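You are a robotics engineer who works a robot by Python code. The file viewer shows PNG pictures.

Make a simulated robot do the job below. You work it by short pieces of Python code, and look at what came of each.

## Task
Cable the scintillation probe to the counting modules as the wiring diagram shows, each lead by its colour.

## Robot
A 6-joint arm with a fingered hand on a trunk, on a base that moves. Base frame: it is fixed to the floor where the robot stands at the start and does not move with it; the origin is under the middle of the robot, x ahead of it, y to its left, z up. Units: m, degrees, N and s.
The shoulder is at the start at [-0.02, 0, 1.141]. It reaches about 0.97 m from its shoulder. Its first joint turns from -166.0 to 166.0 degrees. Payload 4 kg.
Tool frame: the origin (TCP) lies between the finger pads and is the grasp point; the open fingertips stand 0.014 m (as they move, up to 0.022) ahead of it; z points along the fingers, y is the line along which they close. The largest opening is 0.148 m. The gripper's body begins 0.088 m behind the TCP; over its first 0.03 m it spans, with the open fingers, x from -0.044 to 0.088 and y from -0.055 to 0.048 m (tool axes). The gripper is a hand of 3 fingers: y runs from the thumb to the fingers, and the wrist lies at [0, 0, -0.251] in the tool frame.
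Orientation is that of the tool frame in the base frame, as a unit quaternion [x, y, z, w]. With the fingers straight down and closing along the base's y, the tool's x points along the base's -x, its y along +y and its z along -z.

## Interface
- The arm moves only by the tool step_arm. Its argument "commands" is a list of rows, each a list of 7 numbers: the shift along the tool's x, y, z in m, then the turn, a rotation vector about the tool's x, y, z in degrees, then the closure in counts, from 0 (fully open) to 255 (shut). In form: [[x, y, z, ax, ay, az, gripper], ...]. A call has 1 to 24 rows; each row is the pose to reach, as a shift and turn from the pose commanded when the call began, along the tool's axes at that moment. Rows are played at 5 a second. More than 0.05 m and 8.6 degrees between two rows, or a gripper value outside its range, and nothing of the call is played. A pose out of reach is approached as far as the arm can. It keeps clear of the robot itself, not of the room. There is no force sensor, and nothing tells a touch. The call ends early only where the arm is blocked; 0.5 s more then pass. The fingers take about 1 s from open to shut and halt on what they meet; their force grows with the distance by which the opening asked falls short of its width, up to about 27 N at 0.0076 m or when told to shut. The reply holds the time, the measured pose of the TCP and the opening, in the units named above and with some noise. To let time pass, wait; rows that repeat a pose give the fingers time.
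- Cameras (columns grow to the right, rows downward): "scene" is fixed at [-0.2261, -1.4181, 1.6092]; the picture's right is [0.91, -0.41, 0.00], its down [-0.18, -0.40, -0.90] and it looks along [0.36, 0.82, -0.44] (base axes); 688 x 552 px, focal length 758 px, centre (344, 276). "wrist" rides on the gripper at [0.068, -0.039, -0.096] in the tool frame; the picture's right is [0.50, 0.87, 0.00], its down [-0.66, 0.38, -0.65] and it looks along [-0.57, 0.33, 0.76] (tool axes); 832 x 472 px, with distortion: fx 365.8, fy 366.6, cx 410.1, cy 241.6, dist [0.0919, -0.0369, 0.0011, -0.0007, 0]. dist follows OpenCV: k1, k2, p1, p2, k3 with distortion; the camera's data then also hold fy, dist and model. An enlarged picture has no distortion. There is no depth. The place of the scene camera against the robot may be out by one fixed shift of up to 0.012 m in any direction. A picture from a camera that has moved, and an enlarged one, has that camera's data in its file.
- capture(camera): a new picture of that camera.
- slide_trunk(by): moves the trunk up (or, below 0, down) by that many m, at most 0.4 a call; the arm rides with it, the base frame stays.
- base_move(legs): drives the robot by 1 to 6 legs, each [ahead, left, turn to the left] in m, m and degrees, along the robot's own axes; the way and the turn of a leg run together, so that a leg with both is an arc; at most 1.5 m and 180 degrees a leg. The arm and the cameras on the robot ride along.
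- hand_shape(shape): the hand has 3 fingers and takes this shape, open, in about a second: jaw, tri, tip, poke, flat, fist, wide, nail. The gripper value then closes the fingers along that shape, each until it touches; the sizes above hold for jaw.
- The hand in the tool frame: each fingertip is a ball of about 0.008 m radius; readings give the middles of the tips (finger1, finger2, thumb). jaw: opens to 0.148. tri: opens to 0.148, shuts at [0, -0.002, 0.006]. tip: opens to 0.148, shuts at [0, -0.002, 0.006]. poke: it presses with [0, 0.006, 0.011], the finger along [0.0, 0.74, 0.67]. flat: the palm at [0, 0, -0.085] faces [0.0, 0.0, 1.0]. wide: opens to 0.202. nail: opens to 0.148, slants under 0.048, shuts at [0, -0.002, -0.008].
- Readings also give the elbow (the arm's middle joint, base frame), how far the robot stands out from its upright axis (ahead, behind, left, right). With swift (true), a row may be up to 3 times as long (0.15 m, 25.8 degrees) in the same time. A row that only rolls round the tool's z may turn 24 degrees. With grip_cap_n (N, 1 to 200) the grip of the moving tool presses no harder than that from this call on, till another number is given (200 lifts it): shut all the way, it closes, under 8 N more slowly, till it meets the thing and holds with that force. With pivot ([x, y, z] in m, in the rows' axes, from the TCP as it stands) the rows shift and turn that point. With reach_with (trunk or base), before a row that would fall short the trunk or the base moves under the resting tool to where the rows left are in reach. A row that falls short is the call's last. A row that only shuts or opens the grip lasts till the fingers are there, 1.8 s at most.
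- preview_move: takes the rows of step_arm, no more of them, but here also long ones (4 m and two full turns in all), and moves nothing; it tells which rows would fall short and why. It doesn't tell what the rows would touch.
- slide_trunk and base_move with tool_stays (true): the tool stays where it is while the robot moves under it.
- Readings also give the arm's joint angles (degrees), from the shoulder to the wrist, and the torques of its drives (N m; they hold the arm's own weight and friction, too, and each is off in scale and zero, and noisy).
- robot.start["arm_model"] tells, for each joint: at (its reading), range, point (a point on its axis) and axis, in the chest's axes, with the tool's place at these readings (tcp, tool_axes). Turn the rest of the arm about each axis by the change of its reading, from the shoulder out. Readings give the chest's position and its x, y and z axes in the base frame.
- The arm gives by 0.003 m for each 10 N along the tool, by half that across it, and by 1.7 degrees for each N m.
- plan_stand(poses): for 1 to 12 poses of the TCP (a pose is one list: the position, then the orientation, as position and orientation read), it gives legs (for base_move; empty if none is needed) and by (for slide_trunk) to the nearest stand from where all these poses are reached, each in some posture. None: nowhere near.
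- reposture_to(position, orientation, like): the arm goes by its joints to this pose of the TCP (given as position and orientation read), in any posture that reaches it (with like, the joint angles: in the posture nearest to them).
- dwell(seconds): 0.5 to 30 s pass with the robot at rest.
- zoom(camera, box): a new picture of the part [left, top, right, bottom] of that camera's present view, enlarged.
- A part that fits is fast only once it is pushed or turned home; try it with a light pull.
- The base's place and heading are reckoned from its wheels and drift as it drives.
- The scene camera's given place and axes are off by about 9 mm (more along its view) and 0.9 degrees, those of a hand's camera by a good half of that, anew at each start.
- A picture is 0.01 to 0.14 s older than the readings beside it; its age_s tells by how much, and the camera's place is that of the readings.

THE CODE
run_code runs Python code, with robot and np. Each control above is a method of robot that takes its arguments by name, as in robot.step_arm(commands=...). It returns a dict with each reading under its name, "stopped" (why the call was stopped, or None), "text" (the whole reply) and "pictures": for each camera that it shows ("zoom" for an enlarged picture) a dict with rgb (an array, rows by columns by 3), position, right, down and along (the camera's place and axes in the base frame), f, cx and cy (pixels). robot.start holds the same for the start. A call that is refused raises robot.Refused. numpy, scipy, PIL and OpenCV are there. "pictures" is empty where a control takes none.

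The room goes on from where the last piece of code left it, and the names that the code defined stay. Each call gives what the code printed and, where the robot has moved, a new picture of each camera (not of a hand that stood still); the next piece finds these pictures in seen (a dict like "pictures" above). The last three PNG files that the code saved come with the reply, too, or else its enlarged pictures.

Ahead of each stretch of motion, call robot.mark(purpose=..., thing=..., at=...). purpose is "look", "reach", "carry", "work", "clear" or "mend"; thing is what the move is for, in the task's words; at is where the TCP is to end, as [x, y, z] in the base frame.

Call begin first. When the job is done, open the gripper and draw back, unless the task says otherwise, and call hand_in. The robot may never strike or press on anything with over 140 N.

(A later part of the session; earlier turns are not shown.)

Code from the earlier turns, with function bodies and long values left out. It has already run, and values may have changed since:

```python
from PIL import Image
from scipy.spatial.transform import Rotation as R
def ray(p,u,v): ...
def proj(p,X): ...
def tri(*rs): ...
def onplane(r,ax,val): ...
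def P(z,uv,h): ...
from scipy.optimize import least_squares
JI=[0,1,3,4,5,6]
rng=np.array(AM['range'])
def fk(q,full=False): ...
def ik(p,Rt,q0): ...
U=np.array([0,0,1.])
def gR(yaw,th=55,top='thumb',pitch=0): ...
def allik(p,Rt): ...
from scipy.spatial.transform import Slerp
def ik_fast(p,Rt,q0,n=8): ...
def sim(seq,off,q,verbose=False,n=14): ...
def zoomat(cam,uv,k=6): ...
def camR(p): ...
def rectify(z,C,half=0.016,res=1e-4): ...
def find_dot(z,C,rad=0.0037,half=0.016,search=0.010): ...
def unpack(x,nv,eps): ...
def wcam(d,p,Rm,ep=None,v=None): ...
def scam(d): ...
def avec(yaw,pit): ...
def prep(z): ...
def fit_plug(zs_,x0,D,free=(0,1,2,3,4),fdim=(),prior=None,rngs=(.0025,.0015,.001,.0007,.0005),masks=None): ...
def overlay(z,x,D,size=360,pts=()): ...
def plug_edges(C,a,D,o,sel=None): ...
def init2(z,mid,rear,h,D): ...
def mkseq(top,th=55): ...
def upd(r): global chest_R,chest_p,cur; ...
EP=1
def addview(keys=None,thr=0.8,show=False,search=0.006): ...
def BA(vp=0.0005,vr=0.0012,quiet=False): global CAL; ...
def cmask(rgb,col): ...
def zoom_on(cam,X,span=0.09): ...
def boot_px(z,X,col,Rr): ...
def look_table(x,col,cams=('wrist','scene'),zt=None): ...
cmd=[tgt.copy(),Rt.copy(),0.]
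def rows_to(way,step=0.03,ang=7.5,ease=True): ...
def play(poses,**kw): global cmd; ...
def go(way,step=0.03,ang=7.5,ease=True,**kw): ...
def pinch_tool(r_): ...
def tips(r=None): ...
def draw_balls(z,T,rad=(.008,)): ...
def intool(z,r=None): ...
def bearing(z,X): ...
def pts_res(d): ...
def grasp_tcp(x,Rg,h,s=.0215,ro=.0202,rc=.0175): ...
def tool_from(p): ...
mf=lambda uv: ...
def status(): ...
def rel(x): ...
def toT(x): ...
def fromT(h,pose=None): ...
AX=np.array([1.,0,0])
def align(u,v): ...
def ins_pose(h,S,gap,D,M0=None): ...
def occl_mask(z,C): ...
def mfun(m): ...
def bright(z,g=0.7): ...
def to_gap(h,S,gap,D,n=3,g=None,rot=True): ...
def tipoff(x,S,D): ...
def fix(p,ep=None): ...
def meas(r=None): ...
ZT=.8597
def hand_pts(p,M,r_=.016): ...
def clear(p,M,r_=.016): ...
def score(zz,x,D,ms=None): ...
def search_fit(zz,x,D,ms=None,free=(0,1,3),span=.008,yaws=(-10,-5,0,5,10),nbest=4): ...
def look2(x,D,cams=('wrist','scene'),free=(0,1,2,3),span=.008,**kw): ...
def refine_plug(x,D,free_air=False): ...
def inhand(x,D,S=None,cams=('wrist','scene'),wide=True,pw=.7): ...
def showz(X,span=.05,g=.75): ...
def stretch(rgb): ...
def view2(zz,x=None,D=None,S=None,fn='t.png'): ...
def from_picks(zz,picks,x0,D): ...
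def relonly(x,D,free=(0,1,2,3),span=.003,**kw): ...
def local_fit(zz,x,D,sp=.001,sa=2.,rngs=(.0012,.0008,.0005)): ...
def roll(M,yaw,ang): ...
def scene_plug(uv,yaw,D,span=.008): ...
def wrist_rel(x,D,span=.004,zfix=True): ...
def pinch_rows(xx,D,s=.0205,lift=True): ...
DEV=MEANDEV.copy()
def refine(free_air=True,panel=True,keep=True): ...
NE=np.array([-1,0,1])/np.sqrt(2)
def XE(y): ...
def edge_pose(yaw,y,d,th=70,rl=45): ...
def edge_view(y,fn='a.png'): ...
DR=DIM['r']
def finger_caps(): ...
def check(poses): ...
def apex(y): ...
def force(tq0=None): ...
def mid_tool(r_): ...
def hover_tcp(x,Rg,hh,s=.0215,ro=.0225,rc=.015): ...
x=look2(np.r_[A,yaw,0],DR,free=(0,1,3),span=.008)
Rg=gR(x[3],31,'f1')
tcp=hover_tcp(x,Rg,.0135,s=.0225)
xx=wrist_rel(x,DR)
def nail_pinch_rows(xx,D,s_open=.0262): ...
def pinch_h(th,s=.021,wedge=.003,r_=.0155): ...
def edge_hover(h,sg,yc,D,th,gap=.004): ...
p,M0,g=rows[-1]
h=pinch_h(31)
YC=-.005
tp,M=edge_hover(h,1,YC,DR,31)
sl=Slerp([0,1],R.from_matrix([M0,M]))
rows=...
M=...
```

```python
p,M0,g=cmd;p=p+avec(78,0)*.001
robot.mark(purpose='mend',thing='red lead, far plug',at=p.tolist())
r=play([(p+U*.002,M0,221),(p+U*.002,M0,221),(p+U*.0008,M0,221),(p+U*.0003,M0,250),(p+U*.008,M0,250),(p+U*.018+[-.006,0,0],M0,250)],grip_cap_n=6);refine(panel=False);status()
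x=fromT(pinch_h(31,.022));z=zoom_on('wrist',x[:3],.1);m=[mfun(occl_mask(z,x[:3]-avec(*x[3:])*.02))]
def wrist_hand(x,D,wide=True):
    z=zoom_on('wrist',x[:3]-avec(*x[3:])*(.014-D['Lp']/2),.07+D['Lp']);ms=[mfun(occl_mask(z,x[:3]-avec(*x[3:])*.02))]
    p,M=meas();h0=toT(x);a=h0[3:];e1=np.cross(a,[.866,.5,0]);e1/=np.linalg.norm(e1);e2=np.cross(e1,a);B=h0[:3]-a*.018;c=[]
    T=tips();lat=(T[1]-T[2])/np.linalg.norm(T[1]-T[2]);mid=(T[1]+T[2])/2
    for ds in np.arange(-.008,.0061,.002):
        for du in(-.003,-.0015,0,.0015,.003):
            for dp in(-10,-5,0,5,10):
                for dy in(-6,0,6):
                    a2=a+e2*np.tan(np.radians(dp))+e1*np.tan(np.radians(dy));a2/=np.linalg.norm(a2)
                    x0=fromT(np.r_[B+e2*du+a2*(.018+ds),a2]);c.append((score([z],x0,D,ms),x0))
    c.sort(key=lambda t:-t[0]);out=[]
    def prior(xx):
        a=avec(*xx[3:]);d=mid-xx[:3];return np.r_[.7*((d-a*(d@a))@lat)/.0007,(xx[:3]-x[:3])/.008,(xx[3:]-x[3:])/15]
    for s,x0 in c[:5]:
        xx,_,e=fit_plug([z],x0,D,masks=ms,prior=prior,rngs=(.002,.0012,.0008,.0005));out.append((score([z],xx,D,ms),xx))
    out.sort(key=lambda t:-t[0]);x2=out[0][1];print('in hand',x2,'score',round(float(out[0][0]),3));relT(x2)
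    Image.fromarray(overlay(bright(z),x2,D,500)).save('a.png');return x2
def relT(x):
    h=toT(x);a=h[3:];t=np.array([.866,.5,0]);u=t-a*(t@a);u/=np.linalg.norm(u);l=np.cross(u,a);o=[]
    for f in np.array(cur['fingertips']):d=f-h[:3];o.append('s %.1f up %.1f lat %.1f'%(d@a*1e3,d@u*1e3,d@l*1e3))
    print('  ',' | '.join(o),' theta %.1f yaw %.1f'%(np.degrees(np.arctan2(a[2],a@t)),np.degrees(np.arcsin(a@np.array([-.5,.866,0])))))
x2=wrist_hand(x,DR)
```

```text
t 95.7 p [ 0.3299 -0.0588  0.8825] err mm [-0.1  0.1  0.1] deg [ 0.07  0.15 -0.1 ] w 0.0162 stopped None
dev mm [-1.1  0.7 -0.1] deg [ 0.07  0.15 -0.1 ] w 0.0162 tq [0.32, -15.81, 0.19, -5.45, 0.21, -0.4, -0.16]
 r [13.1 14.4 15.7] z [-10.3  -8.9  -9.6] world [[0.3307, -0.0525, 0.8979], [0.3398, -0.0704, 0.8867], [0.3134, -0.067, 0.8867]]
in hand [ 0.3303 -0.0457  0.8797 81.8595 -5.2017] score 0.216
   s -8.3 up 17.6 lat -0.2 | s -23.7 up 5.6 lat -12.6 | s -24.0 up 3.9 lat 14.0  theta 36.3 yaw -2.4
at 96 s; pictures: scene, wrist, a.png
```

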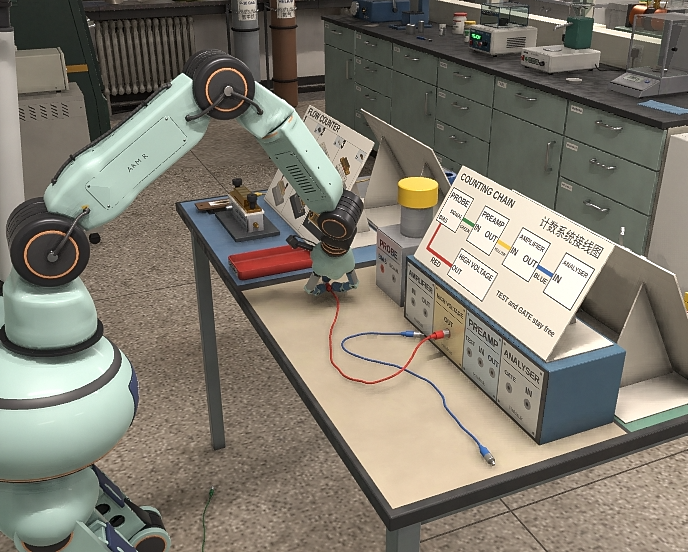

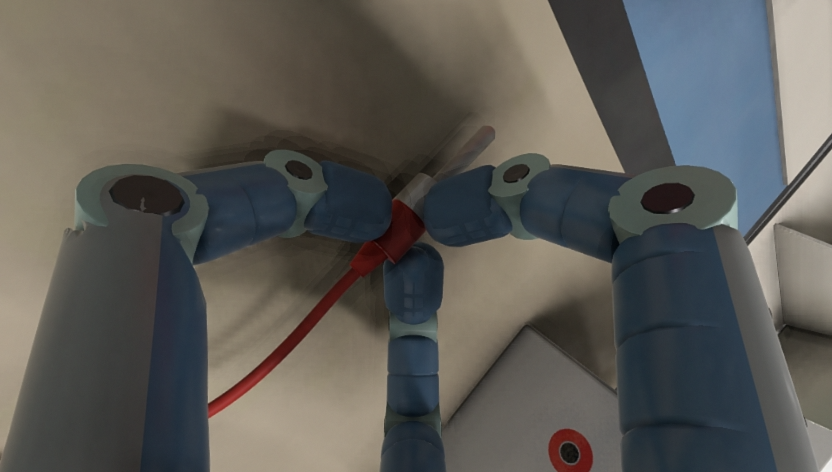

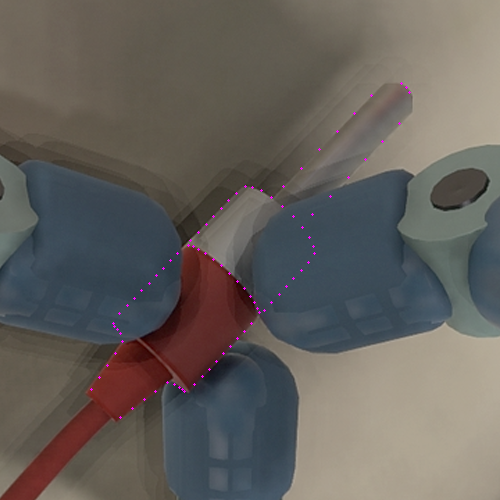

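```python
h=toT(x2)
def edge_hover2(h,sg,yp,D,th,gap=.003,rl=45):
    """plug point between the pinching tips goes over the edge; hand at lean th"""
    f=np.array(cur['fingertips']);mid=(f[1]+f[2])/2;a=h[3:];B=h[:3]+a*((mid-h[:3])@a)
    M=roll(gR(90*sg-.2,th,'f1'),90*sg,-rl*sg);aw=M@a;lat=np.cross(NE,avec(90*sg-.2,0))
    M=align(aw,(aw-lat*(aw@lat))/np.linalg.norm(aw-lat*(aw@lat)))@M;up=max(0,(M@a)@NE)
    return apex(yp)+NE*(D['R']+.006*up+gap)-M@B-DEV,M
YP=-.015;tp,M=edge_hover2(h,1,YP,DR,50);p,M0,g=cmd;sl=Slerp([0,1],R.from_matrix([M0,M]))
rows=rows_to([(np.array([.25,-.04,.897]),sl(.4).as_matrix(),g),(np.array([.155,-.012,.892]),sl(.92).as_matrix(),g),(tp,M,g)],.018,6);check(rows)
robot.mark(purpose='work',thing='red far plug: seat it between all three fingers on the table edge',at=tp.tolist())
r=play(rows);refine(panel=False);status();edge_view(YP,'b.png');x=fromT(h);x2=wrist_hand(x,DR)
```

```text
end q [ -1.  50. 146. -51. -77. -10.] margin [162.  68.   1.  44.  38.  63.] min|j6| 34.0 max step 13.0
t 98.7 p [ 0.1383 -0.0041  0.8725] err mm [-0.1  1.4  1.5] deg [ 0.05 -0.01 -0.02] w 0.0157 stopped None
dev mm [-1.1  1.   0.2] deg [ 0.05 -0.01 -0.02] w 0.0157 tq [0.97, -12.47, -0.05, 0.56, -0.43, -1.04, 0.02]
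 r [13.1 14.9 15.7] z [-10.3  -8.6  -9.6] world [[0.1262, -0.004, 0.8836], [0.1462, -0.0161, 0.8803], [0.127, -0.0161, 0.8615]]
in hand [  0.1349   0.008    0.8723 100.3882  10.371 ] score 0.229
   s -8.0 up 16.9 lat -0.8 | s -23.9 up 4.6 lat -13.4 | s -23.9 up 3.4 lat 13.4  theta 35.4 yaw -2.5
at 99 s; pictures: scene, wrist, b.png, a.png
```

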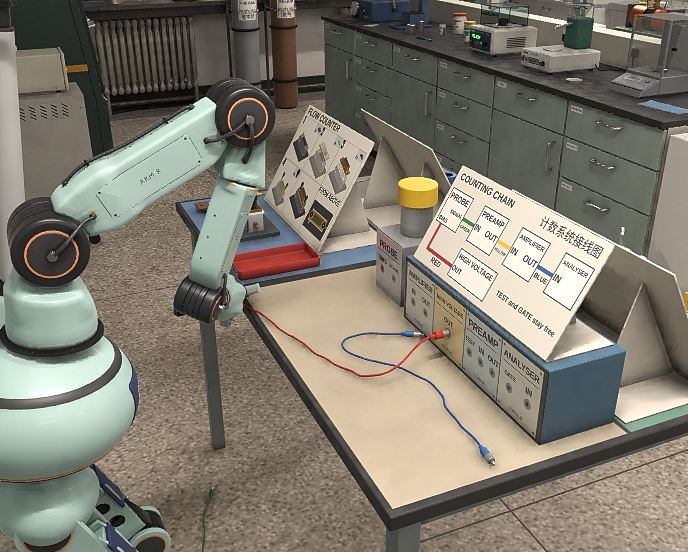

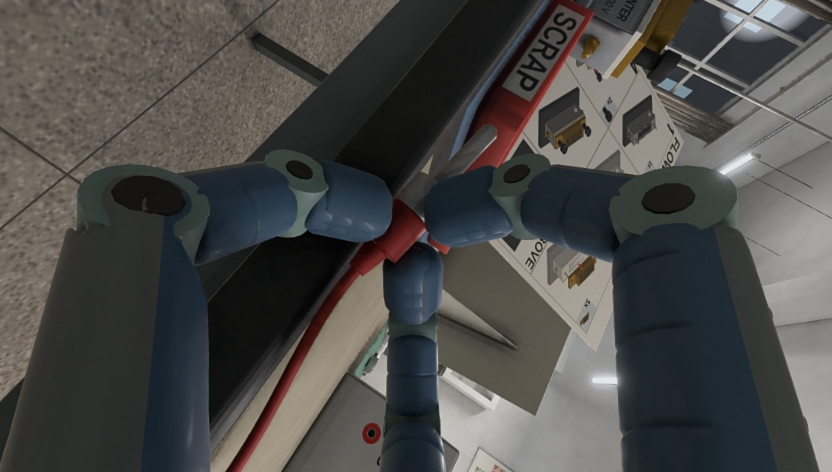

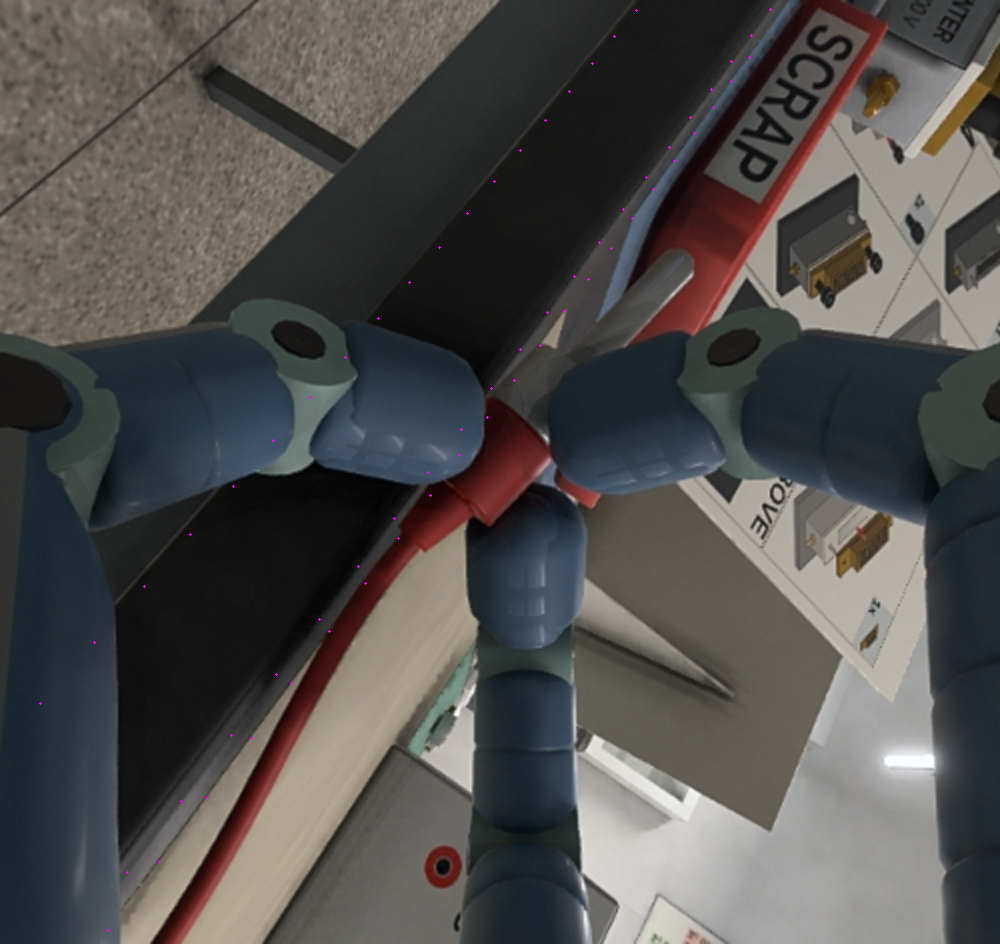

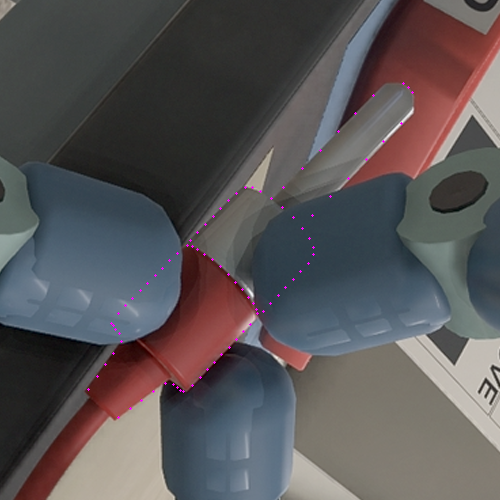

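```python
import inspect, time
names=['play','go','rows_to','check','gR','roll','align','avec','apex','clear','hover_tcp','nail_pinch_rows','pinch_h','mid_tool','edge_hover2','ins_pose','to_gap','force','status','tips','meas','refine','scene_plug','init2','look2','wrist_rel','wrist_hand','relT','rel','inhand','showz','view2','from_picks','local_fit','tipoff','toT','fromT','edge_view','zoomat','zoom_on','upd','fix','addview','BA','ik','ik_fast','fk','overlay','cmask']
from PIL import Image
a=robot.capture(camera='scene')['pictures']['scene']['rgb'];b=robot.capture(camera='wrist')['pictures']['wrist']['rgb']
Image.fromarray(a).resize((1376,1104),Image.LANCZOS).save('a.png');Image.fromarray(b).save('b.png')
zz=showz(x2[:3],0.06);view2(zz,x2,DR)
print(status())
```

```text
dev mm [-1.1  1.   0.2] deg [ 0.05 -0.01 -0.02] w 0.0157 tq [0.97, -12.47, -0.05, 0.56, -0.43, -1.04, 0.02]
 r [13.1 14.9 15.7] z [-10.3  -8.6  -9.6] world [[0.1262, -0.004, 0.8836], [0.1462, -0.0161, 0.8803], [0.127, -0.0161, 0.8615]]
None
at 99 s; pictures: a.png, b.png, t.png
```

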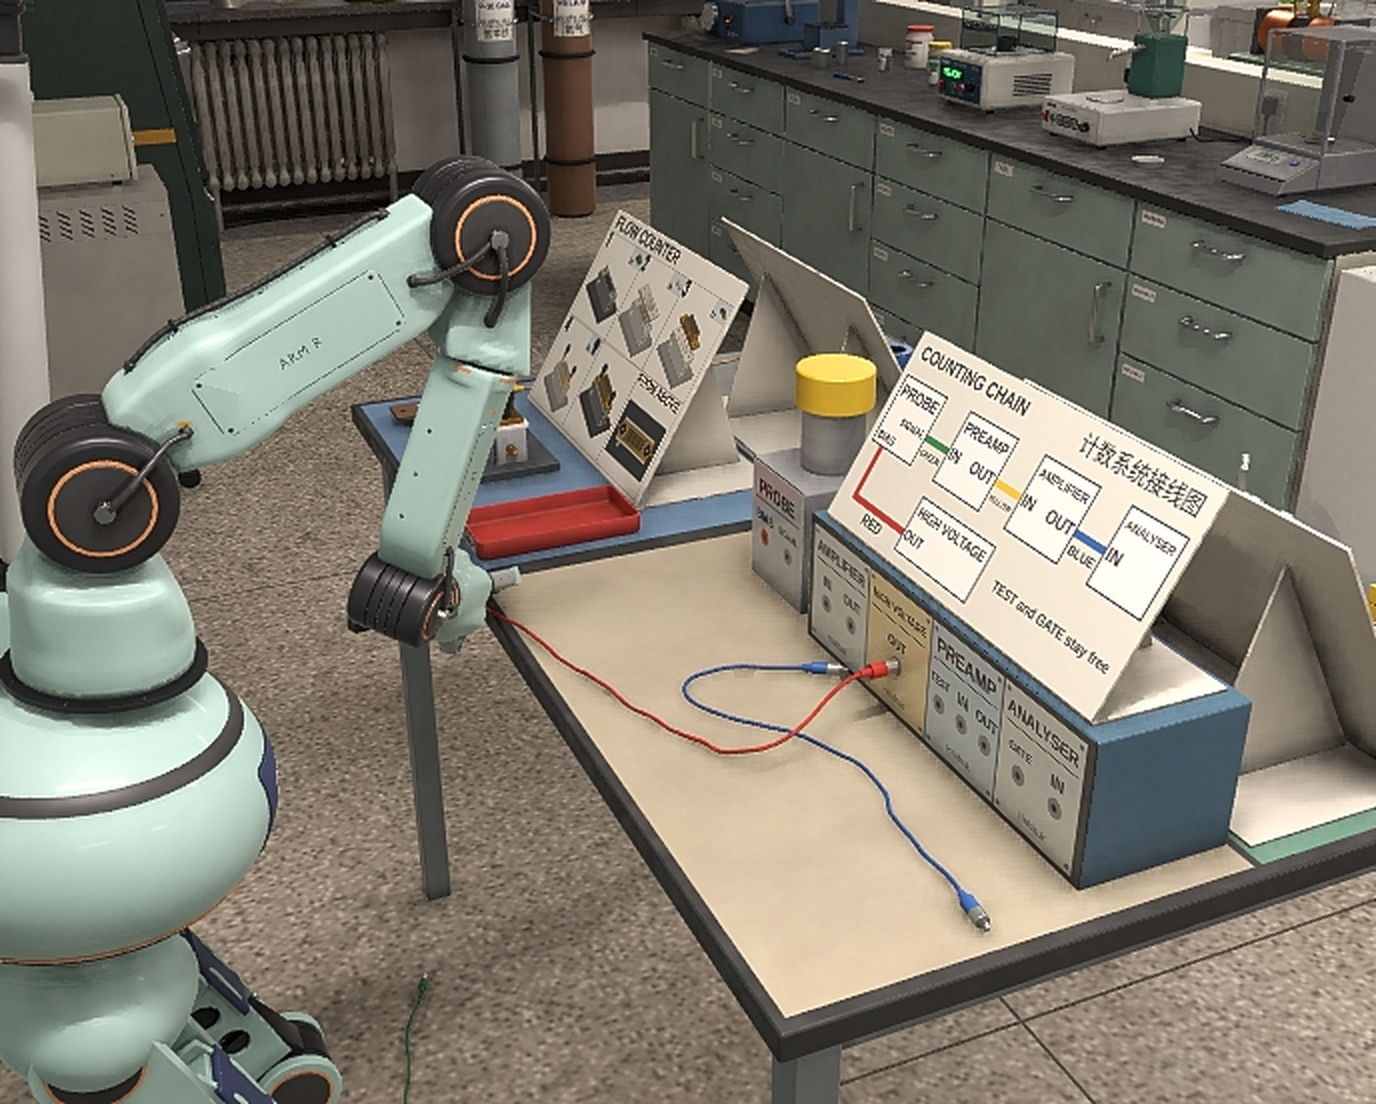

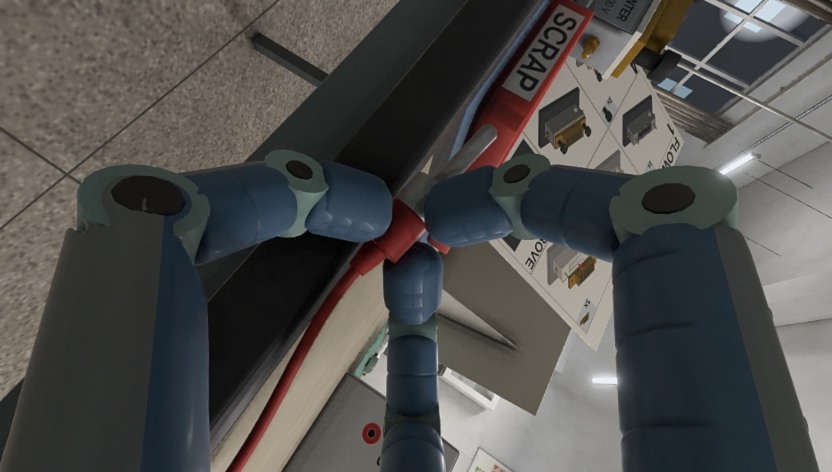

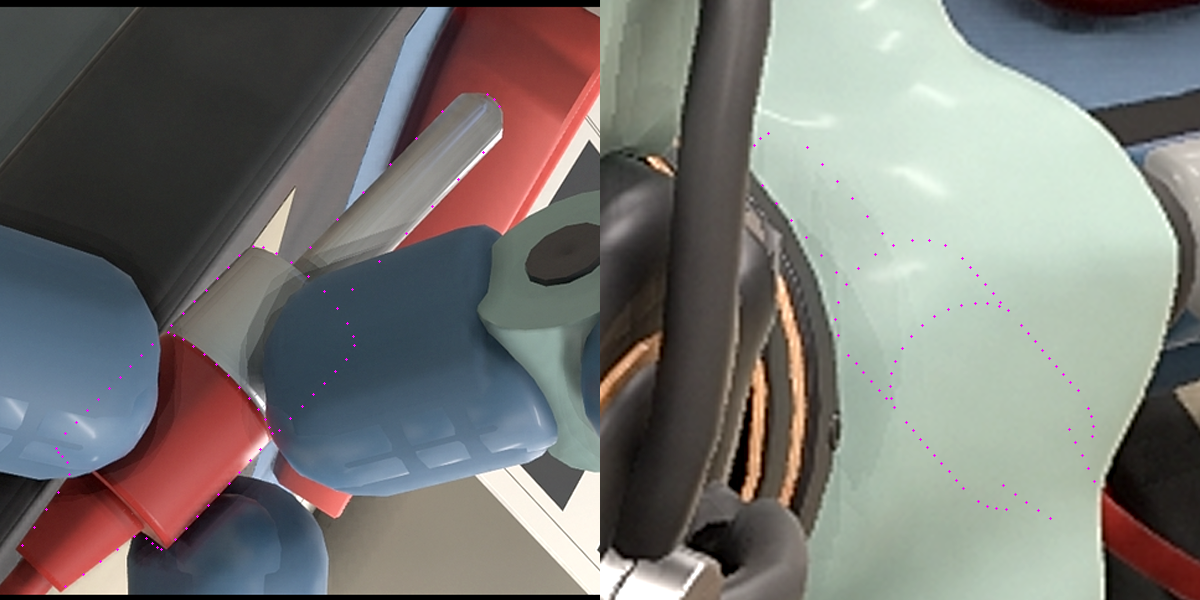

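```python
print(cur['joint angles'],rng)
M65=roll(gR(89.8,65,'f1'),90,-45)
CH=np.array([0,0,-.008])
for yc in(-.02,-.016,-.012):
    pe=apex(yc)+NE*(DR['R']-.001)-M65@CH-DEV
    rows=rows_to([(cmd[0]-NE*.0035,cmd[1],250),(pe,M65,222)],step=.004,ang=5)
    print(yc,pe,len(rows));check(rows)
p0,R0,_=cmd
print(robot.preview_move(commands=[np.r_[R0.T@(p-p0),np.degrees(R.from_matrix(R0.T@M).as_rotvec()),g].tolist() for p,M,g in rows])['text'])
print('chuck centre now',cmd[0]+DEV+cmd[1]@CH, (cmd[0]+DEV+cmd[1]@CH-apex(-.015))@NE)
```

```text
[-1.2, 50.0, 0.0, 145.7, -50.8, -77.4, -10.2] [[-164.  164.]
 [ -84.  118.]
 [   0.    0.]
 [   2.  147.]
 [-164.  164.]
 [-115.  115.]
 [-172.  172.]]
-0.02 [ 0.1472 -0.0136  0.8617] 5
end q [  7.  56. 133. -75. -77.  -4.] margin [157.  62.   2.  89.  38. 162.] min|j6| 77.0 max step 7.0
-0.016 [ 0.1472 -0.0096  0.8617] 5
end q [  6.  56. 133. -74. -77.  -4.] margin [158.  62.   2.  90.  38. 162.] min|j6| 77.0 max step 7.0
-0.012 [ 0.1472 -0.0056  0.8617] 5
end q [  5.  56. 133. -73. -77.  -4.] margin [159.  62.   2.  91.  38. 162.] min|j6| 77.0 max step 7.0
every row is in reach
fingertips at the last pose, as now bent (base frame): [[0.135, -0.009, 0.873], [0.159, -0.017, 0.869], [0.14, -0.017, 0.849]]
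chuck centre now [ 0.1333 -0.0107  0.8745] 0.021060618511507406
at 99 s; pictures: scene, wrist
```

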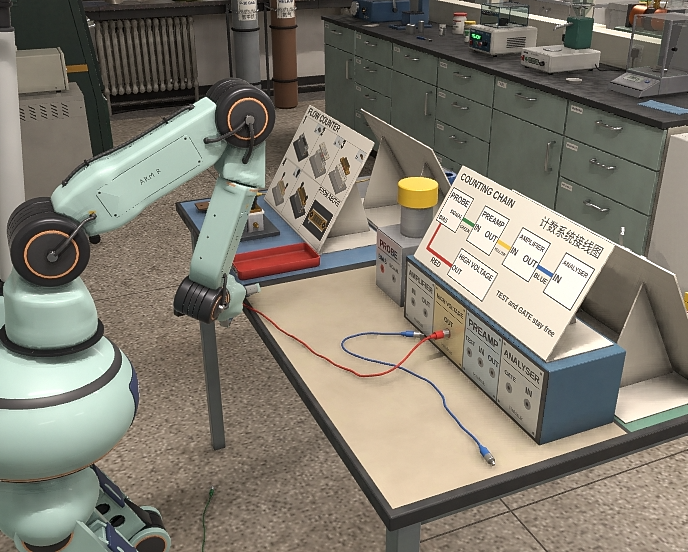

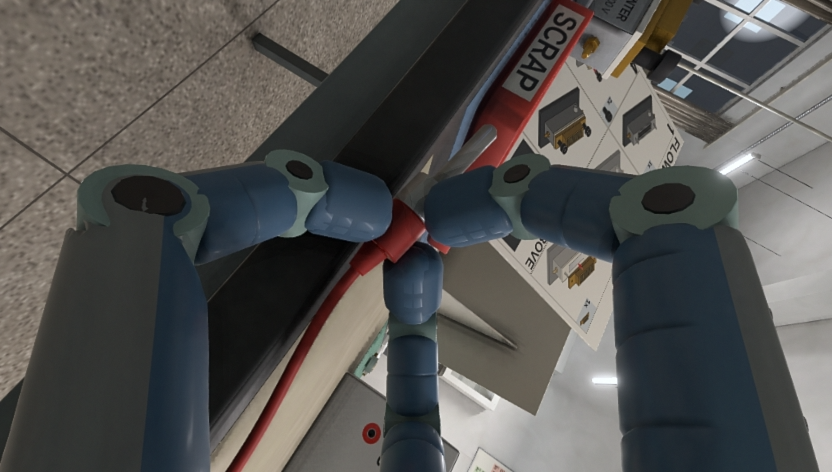

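```python
yc=-.016
pe=apex(yc)+NE*(DR['R']-.001)-M65@CH-DEV
robot.mark(purpose='reach',thing='red lead plug (three-finger grip at the table edge)',at=pe.tolist())
p0,M0,_=cmd
sl=Slerp([0,1],R.from_matrix([M0,M65]))
c0=p0-NE*.0045+M0@CH;c1=pe+M65@CH
rows=[(p0-NE*.0025,M0,250),(p0-NE*.0045,M0,250),(p0-NE*.0055,M0,224)]
for u in(.25,.5,.75,1):
    Mu=sl(u).as_matrix();rows.append((c0+(c1-c0)*u-Mu@CH,Mu,222))
play(rows,grip_cap_n=6)
refine(panel=False);status()
xg=np.r_[apex(0)+NE*DR['R']+[0,.004,0],90,0]
zz=showz(xg[:3]-[0,.012,0],.07);view2(zz,xg,DR)
```

```text
t 100.6 p [ 0.1456 -0.0087  0.8618] err mm [-1.6  0.9  0.1] deg [-0.18 -0.12 -0.16] w 0.0184 stopped None
dev mm [-1.4  0.9 -0.1] deg [-0.18 -0.12 -0.16] w 0.0184 tq [1.0, -13.17, -0.03, 0.28, -0.28, -1.06, -0.02]
 r [15.3 16.8 17.7] z [-9.5 -9.8 -8.6] world [[0.1335, -0.0108, 0.8745], [0.1583, -0.0208, 0.8704], [0.1382, -0.0203, 0.8476]]
at 101 s; pictures: scene, wrist, t.png
```

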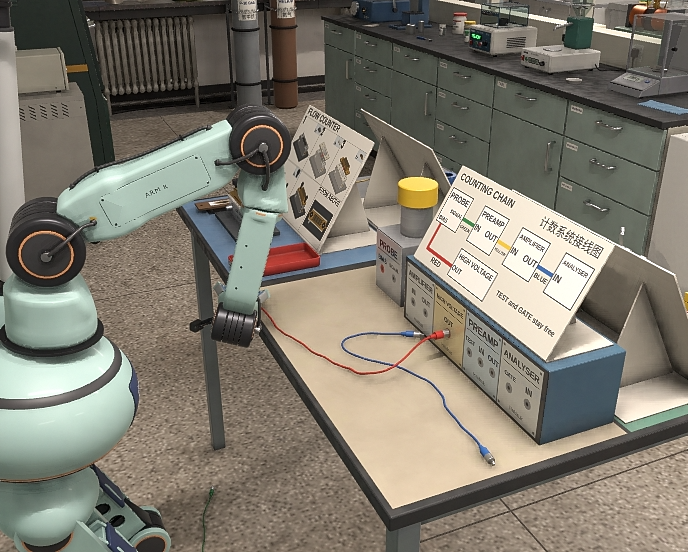

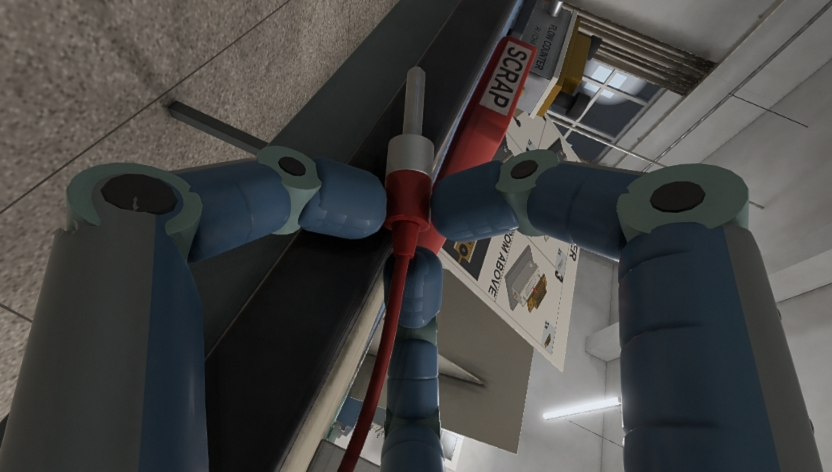

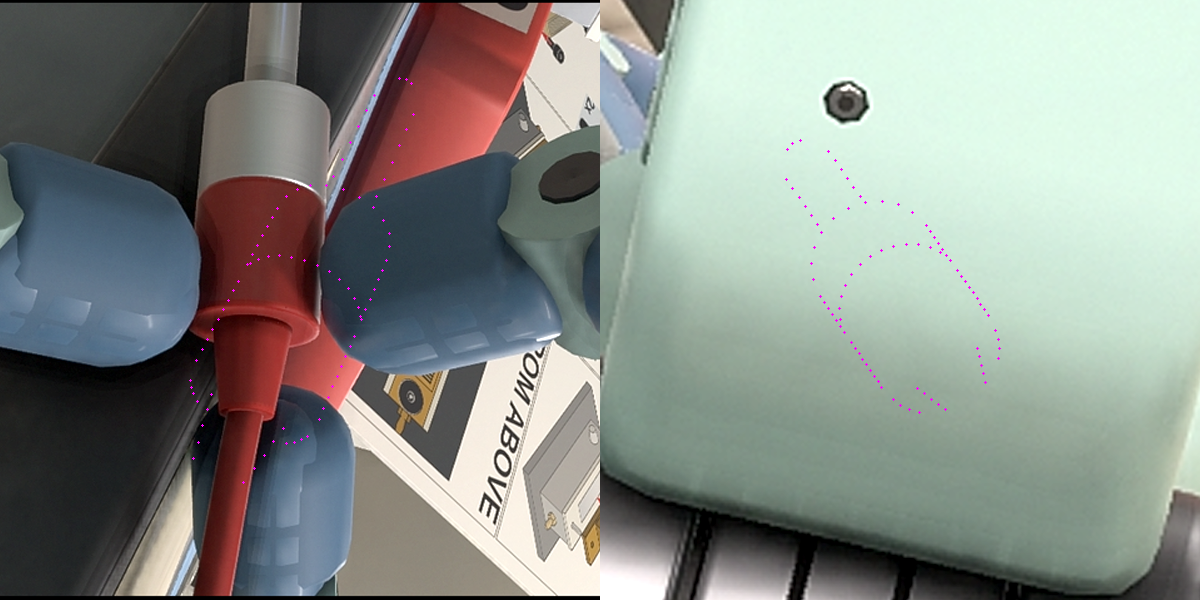

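```python
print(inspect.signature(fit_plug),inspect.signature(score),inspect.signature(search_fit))
zz=showz(xg[:3]-[0.008,.008,0.004],.09);z=zz[0]
Image.fromarray(stretch(z['rgb'])).resize((1000,1000),Image.LANCZOS).save('t.png')
print(z['position'],cur['fingertips'])
```

```text
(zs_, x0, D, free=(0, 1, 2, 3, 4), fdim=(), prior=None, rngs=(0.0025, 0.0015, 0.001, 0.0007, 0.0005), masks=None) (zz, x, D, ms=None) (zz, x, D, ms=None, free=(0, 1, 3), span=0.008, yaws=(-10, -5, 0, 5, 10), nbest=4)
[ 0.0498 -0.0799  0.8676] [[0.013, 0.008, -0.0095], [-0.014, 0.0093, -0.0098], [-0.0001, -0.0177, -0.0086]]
at 101 s; pictures: t.png
```

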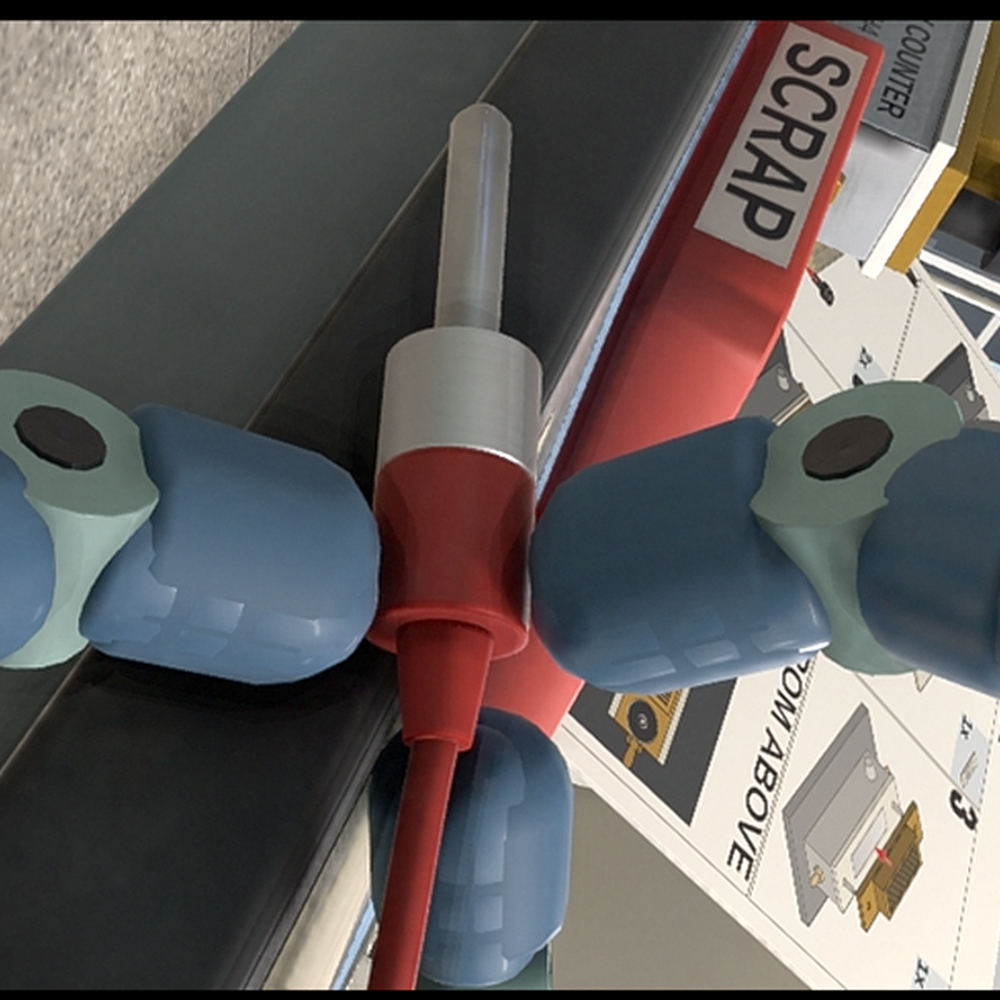

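```python
def picks1(z,picks,x0,D,wid=None):
    def res(x):
        a=avec(*x[3:]);r=[]
        for s,uv in picks:
            X=x[:3]+a*s;r+=list((proj(z,X)[0]-np.array(uv))*((X-z['position'])@z['along'])/z['f']/.0003)
        if wid:
            for s,rad,w in wid:
                X=x[:3]+a*s;r.append((2*rad*z['f']/((X-z['position'])@z['along'])-w)/1.0)
        return np.r_[r,(x[3:]-x0[3:])/60]
    s=least_squares(res,x0,x_scale='jac');print('picks',s.x,np.round(s.fun,1));return s.x
k=.6
xp=picks1(z,[(.0275,(481*k,125*k)),(0,(464*k,372*k)),(-.0275,(448*k,638*k)),(-.0375,(437*k,742*k))],np.r_[.135,0.,.86,105,-10],DR,wid=[(-.006,.0074,158*k),(-.0275,.0074,163*k)])
ms=[mfun(occl_mask(z,xp[:3]-avec(*xp[3:])*.019))]
xf,_,e=fit_plug([z],xp,DR,masks=ms,rngs=(.0012,.0008,.0005));print(xf,score([z],xf,DR,ms),score([z],xp,DR,ms));rel(xf);print(toT(xf))
view2([z],xf,DR)
```

```text
picks [  0.1351   0.0098   0.8517 107.1488 -20.5159] [ 0.   0.5  0.2 -1.7 -0.6  0.1  0.4  1.1 -1.4  0.3  0.  -0.2]
[  0.1345   0.0092   0.8517 106.6059 -20.1534] 0.28651384 0.28932223
  s -25.6 dist 16.4 up 14.0
  s -39.8 dist 15.2 up 5.0
  s -26.1 dist 14.7 up -13.0
[ 0.0149 -0.0088  0.0157  0.5084 -0.2104  0.835 ]
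at 101 s; pictures: t.png
```

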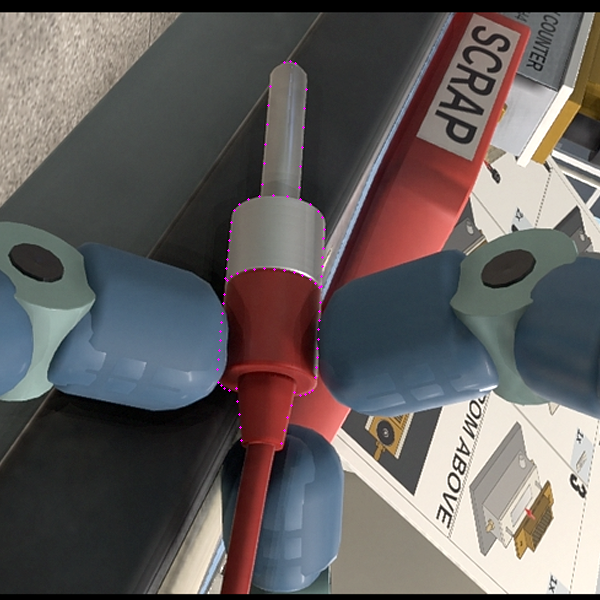

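```python
robot.mark(purpose='mend',thing='red lead plug (seat it deeper in the fingers)',at=(cmd[0]+[.0005,.012,.001]).tolist())
p0,M0,g0=cmd
play([(p0+np.array([.0005,.012,.001])*u,M0,g0) for u in(.3,.65,1)])
refine(panel=False);status()
def refit(x,D,span=.09,show=True,dims=(.004,.008)):
    zz=showz(x[:3]-avec(*x[3:])*(.014-D['Lp']/2),span);z=zz[0];ms=[mfun(occl_mask(z,x[:3]-avec(*x[3:])*.019))];a=avec(*x[3:]);c=[]
    for ds in np.arange(-.012,.0041,.002):
        for dy in(-16,-8,0,8):
            for dp in(-8,0,8,16):
                a2=avec(x[3]+dy,x[4]+dp);x0=np.r_[x[:3]-a*.024+a2*(.024+ds),x[3]+dy,x[4]+dp];c.append((score([z],x0,D,ms),x0))
    c.sort(key=lambda t:-t[0]);out=[]
    for s,x0 in c[:5]:
        xx,_,e=fit_plug([z],x0,D,masks=ms,rngs=(.002,.0012,.0008,.0005));out.append((score([z],xx,D,ms),xx))
    out.sort(key=lambda t:-t[0]);xx=out[0][1];print('fit',xx,round(float(out[0][0]),3));rel(xx);print('tool',toT(xx));view2([z],xx,D);return xx,z
hf=np.array([0.0149,-0.0088,0.0157,0.5084,-0.2104,0.835])
xf,z=refit(fromT(hf),DR)
```

```text
t 101.8 p [0.1458 0.003  0.8623] err mm [-1.9  0.6 -0.4] deg [-0.28 -0.08 -0.17] w 0.0193 stopped None
dev mm [-1.4  0.8 -0.2] deg [-0.28 -0.08 -0.17] w 0.0193 tq [0.7, -13.47, 0.06, 0.58, -0.33, -1.13, -0.09]
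 r [15.5 16.8 17.7] z [-9.2 -9.8 -8.6] world [[0.1337, 0.0015, 0.8753], [0.1587, -0.0089, 0.8713], [0.1386, -0.0084, 0.8486]]
fit [  0.1362   0.0212   0.8536 102.2463 -18.6068] 0.293
  s -24.7 dist 16.0 up 13.9
  s -38.0 dist 16.8 up 5.6
  s -26.2 dist 14.6 up -13.4
tool [ 0.0141 -0.0075  0.0158  0.4628 -0.1599  0.8719]
at 102 s; pictures: scene, wrist, t.png
```

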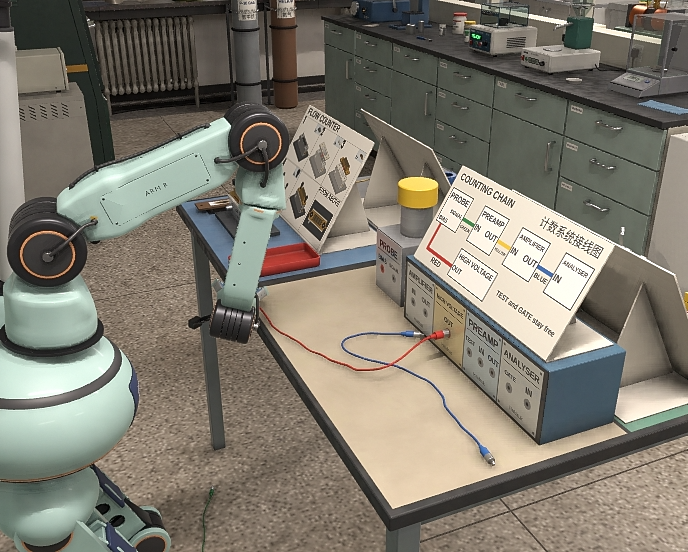

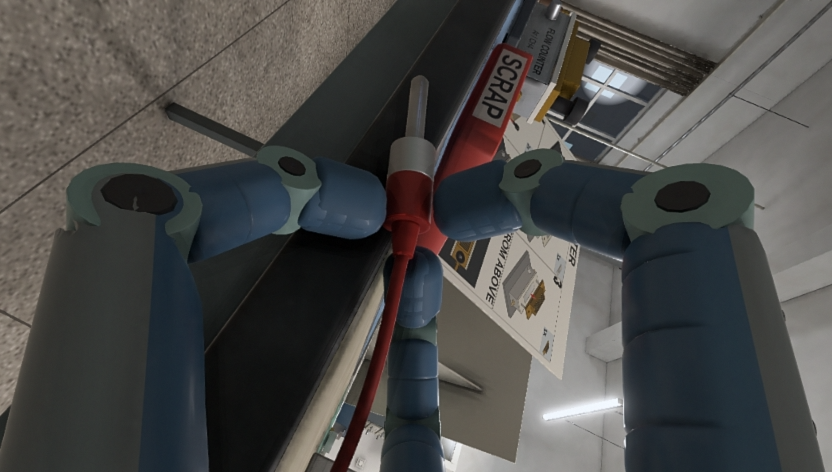

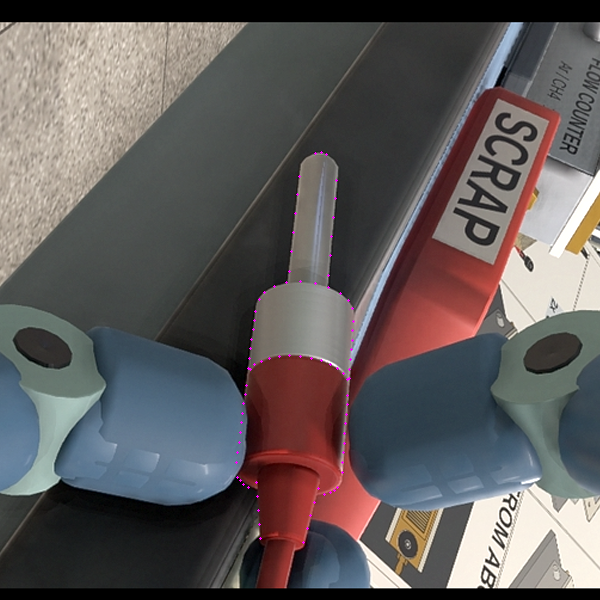

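```python
zs=fix(robot.zoom(camera='scene',box=[240,250,470,434])['pictures']['zoom'],EP)
im=zs['rgb'].copy();print(im.shape)
Image.fromarray(im).resize((im.shape[1]*2,im.shape[0]*2),Image.LANCZOS).save('t.png')
print(proj(zs,np.array([CAL['F']['hv']-AX*.0375,xf[:3]-avec(*xf[3:])*.0375])))
```

```text
(552, 688, 3)
[[568.0796 261.6047]
 [  0.5471 149.5965]]
at 102 s; pictures: t.png
```

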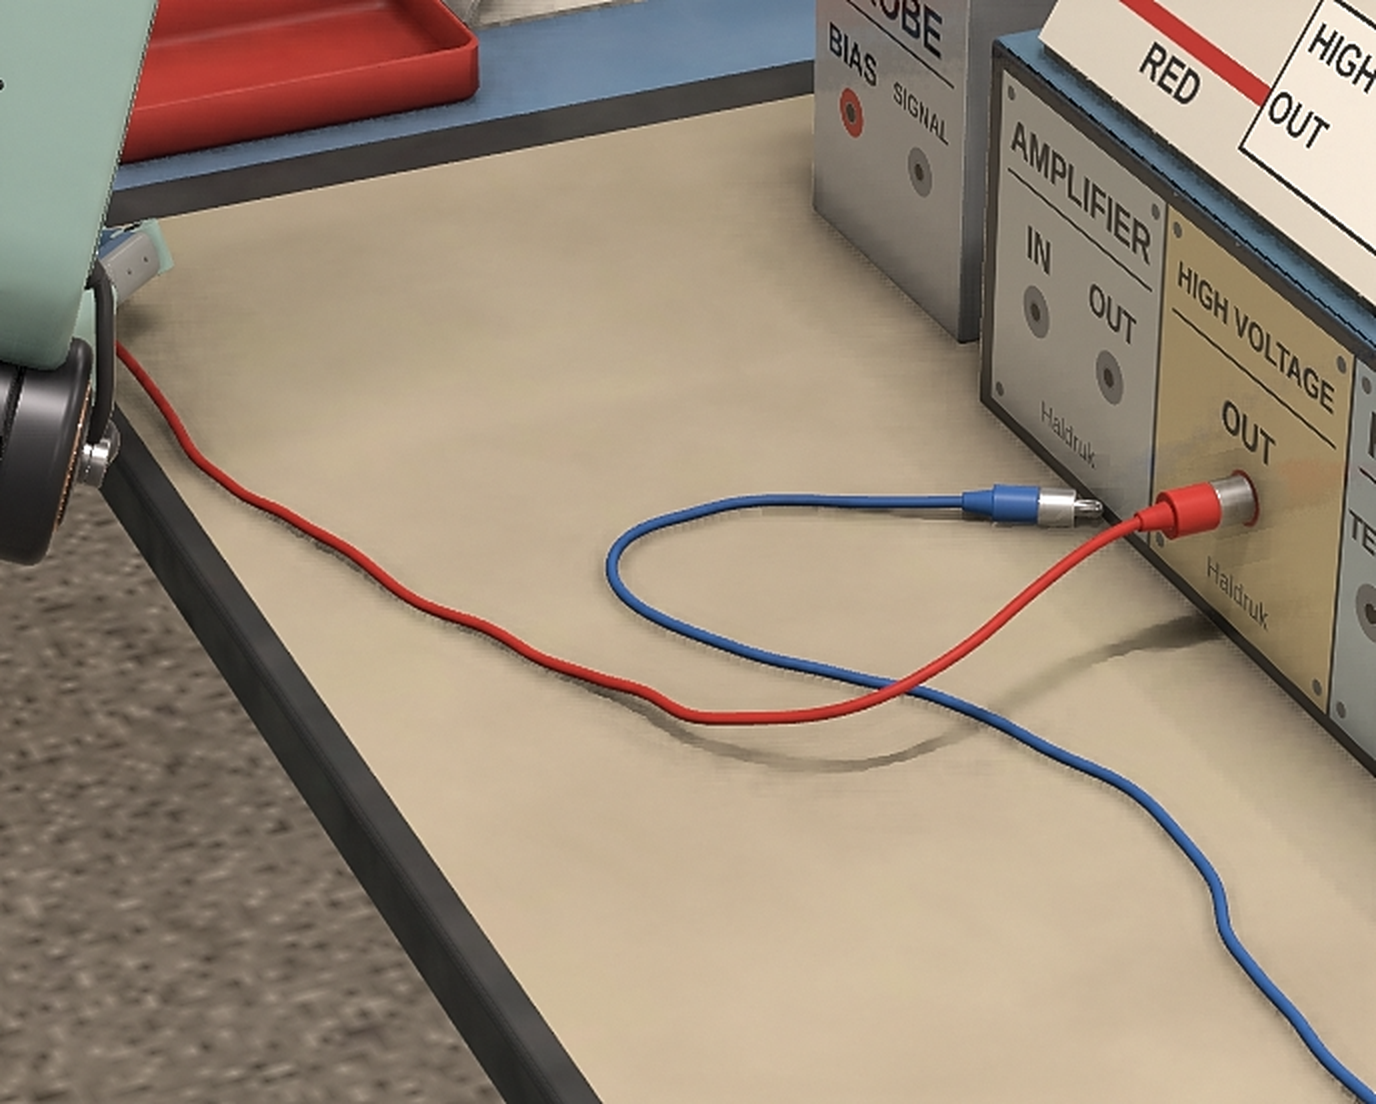

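```python
tab=[(120,350),(165,410),(200,462),(245,497),(340,545),(420,603),(480,625),(540,660),(600,678)]
P=[xf[:3]-avec(*xf[3:])*.0375]+[onplane(ray(zs,u/2,v/2),2,ZT+.002) for u,v in tab]
air=[((650,695),.003),((700,717),.008),((790,716),.016),((870,700),.023),((940,665),.031),((1020,600),.043),((1090,545),.052)]
P+=[onplane(ray(zs,u/2,v/2),2,ZT+.002+hh) for (u,v),hh in air]+[CAL['F']['hv']-AX*.0375]
P=np.array(P);print(np.round(P,3))
print('shadow',np.round([onplane(ray(zs,u/2,v/2),2,ZT) for u,v in[(650,715),(700,748),(820,767),(940,745),(1020,695),(1090,660),(1150,640),(1215,625)]],3))
L=np.linalg.norm(np.diff(P,axis=0),axis=1).sum();print(L,np.linalg.norm(P[0]-P[-1]))
for dy in(.03,.05,.07,.09):print(dy,L-np.linalg.norm(P[0]+[0,dy,0]-P[-1]))
```

```text
[[ 0.144 -0.014  0.866]
 [ 0.173 -0.061  0.862]
 [ 0.173 -0.109  0.862]
 [ 0.172 -0.148  0.862]
 [ 0.178 -0.176  0.862]
 [ 0.196 -0.219  0.862]
 [ 0.207 -0.263  0.862]
 [ 0.219 -0.283  0.862]
 [ 0.229 -0.31   0.862]
 [ 0.242 -0.327  0.862]
 [ 0.25  -0.347  0.865]
 [ 0.256 -0.371  0.87 ]
 [ 0.275 -0.393  0.878]
 [ 0.296 -0.404  0.885]
 [ 0.318 -0.407  0.893]
 [ 0.348 -0.401  0.905]
 [ 0.376 -0.394  0.914]
 [ 0.394 -0.39   0.914]]
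shadow [[ 0.249 -0.35   0.86 ]
 [ 0.255 -0.373  0.86 ]
 [ 0.284 -0.397  0.86 ]
 [ 0.322 -0.401  0.86 ]
 [ 0.358 -0.386  0.86 ]
 [ 0.388 -0.377  0.86 ]
 [ 0.411 -0.375  0.86 ]
 [ 0.434 -0.375  0.86 ]]
0.5441872791851619 0.45455369990273364
0.03 0.064516381820453
0.05 0.047470486400515266
0.07 0.03021162344856365
0.09 0.012760541858682917
at 102 s; pictures: none, as the robot has not moved
```

```python
robot.mark(purpose='reach',thing='red lead plug (close three fingers)',at=cmd[0].tolist())
p0,M0,g0=cmd
play([(p0,M0,255)],grip_cap_n=6)
refine(panel=False);status()
xf,z=refit(xf,DR)
```

```text
t 102.8 p [0.1453 0.0031 0.8624] err mm [-2.5  0.8 -0.3] deg [-0.28 -0.08 -0.13] w 0.0114 stopped None
dev mm [-1.5  0.9 -0.1] deg [-0.28 -0.08 -0.13] w 0.0114 tq [0.77, -13.38, 0.06, 0.29, -0.16, -1.26, -0.12]
 r [15.2 11.1 14.6] z [-8.1 -7.7 -8. ] world [[0.1342, 0.0024, 0.8748], [0.154, -0.0059, 0.8686], [0.14, -0.0073, 0.8512]]
fit [  0.1383   0.0212   0.8538  94.7852 -22.7281] 0.264
  s -25.1 dist 13.5 up 11.3
  s -31.8 dist 13.7 up 2.5
  s -25.3 dist 13.5 up -12.4
tool [ 0.0121 -0.0066  0.0164  0.3336 -0.1878  0.9238]
at 103 s; pictures: scene, wrist, t.png
```

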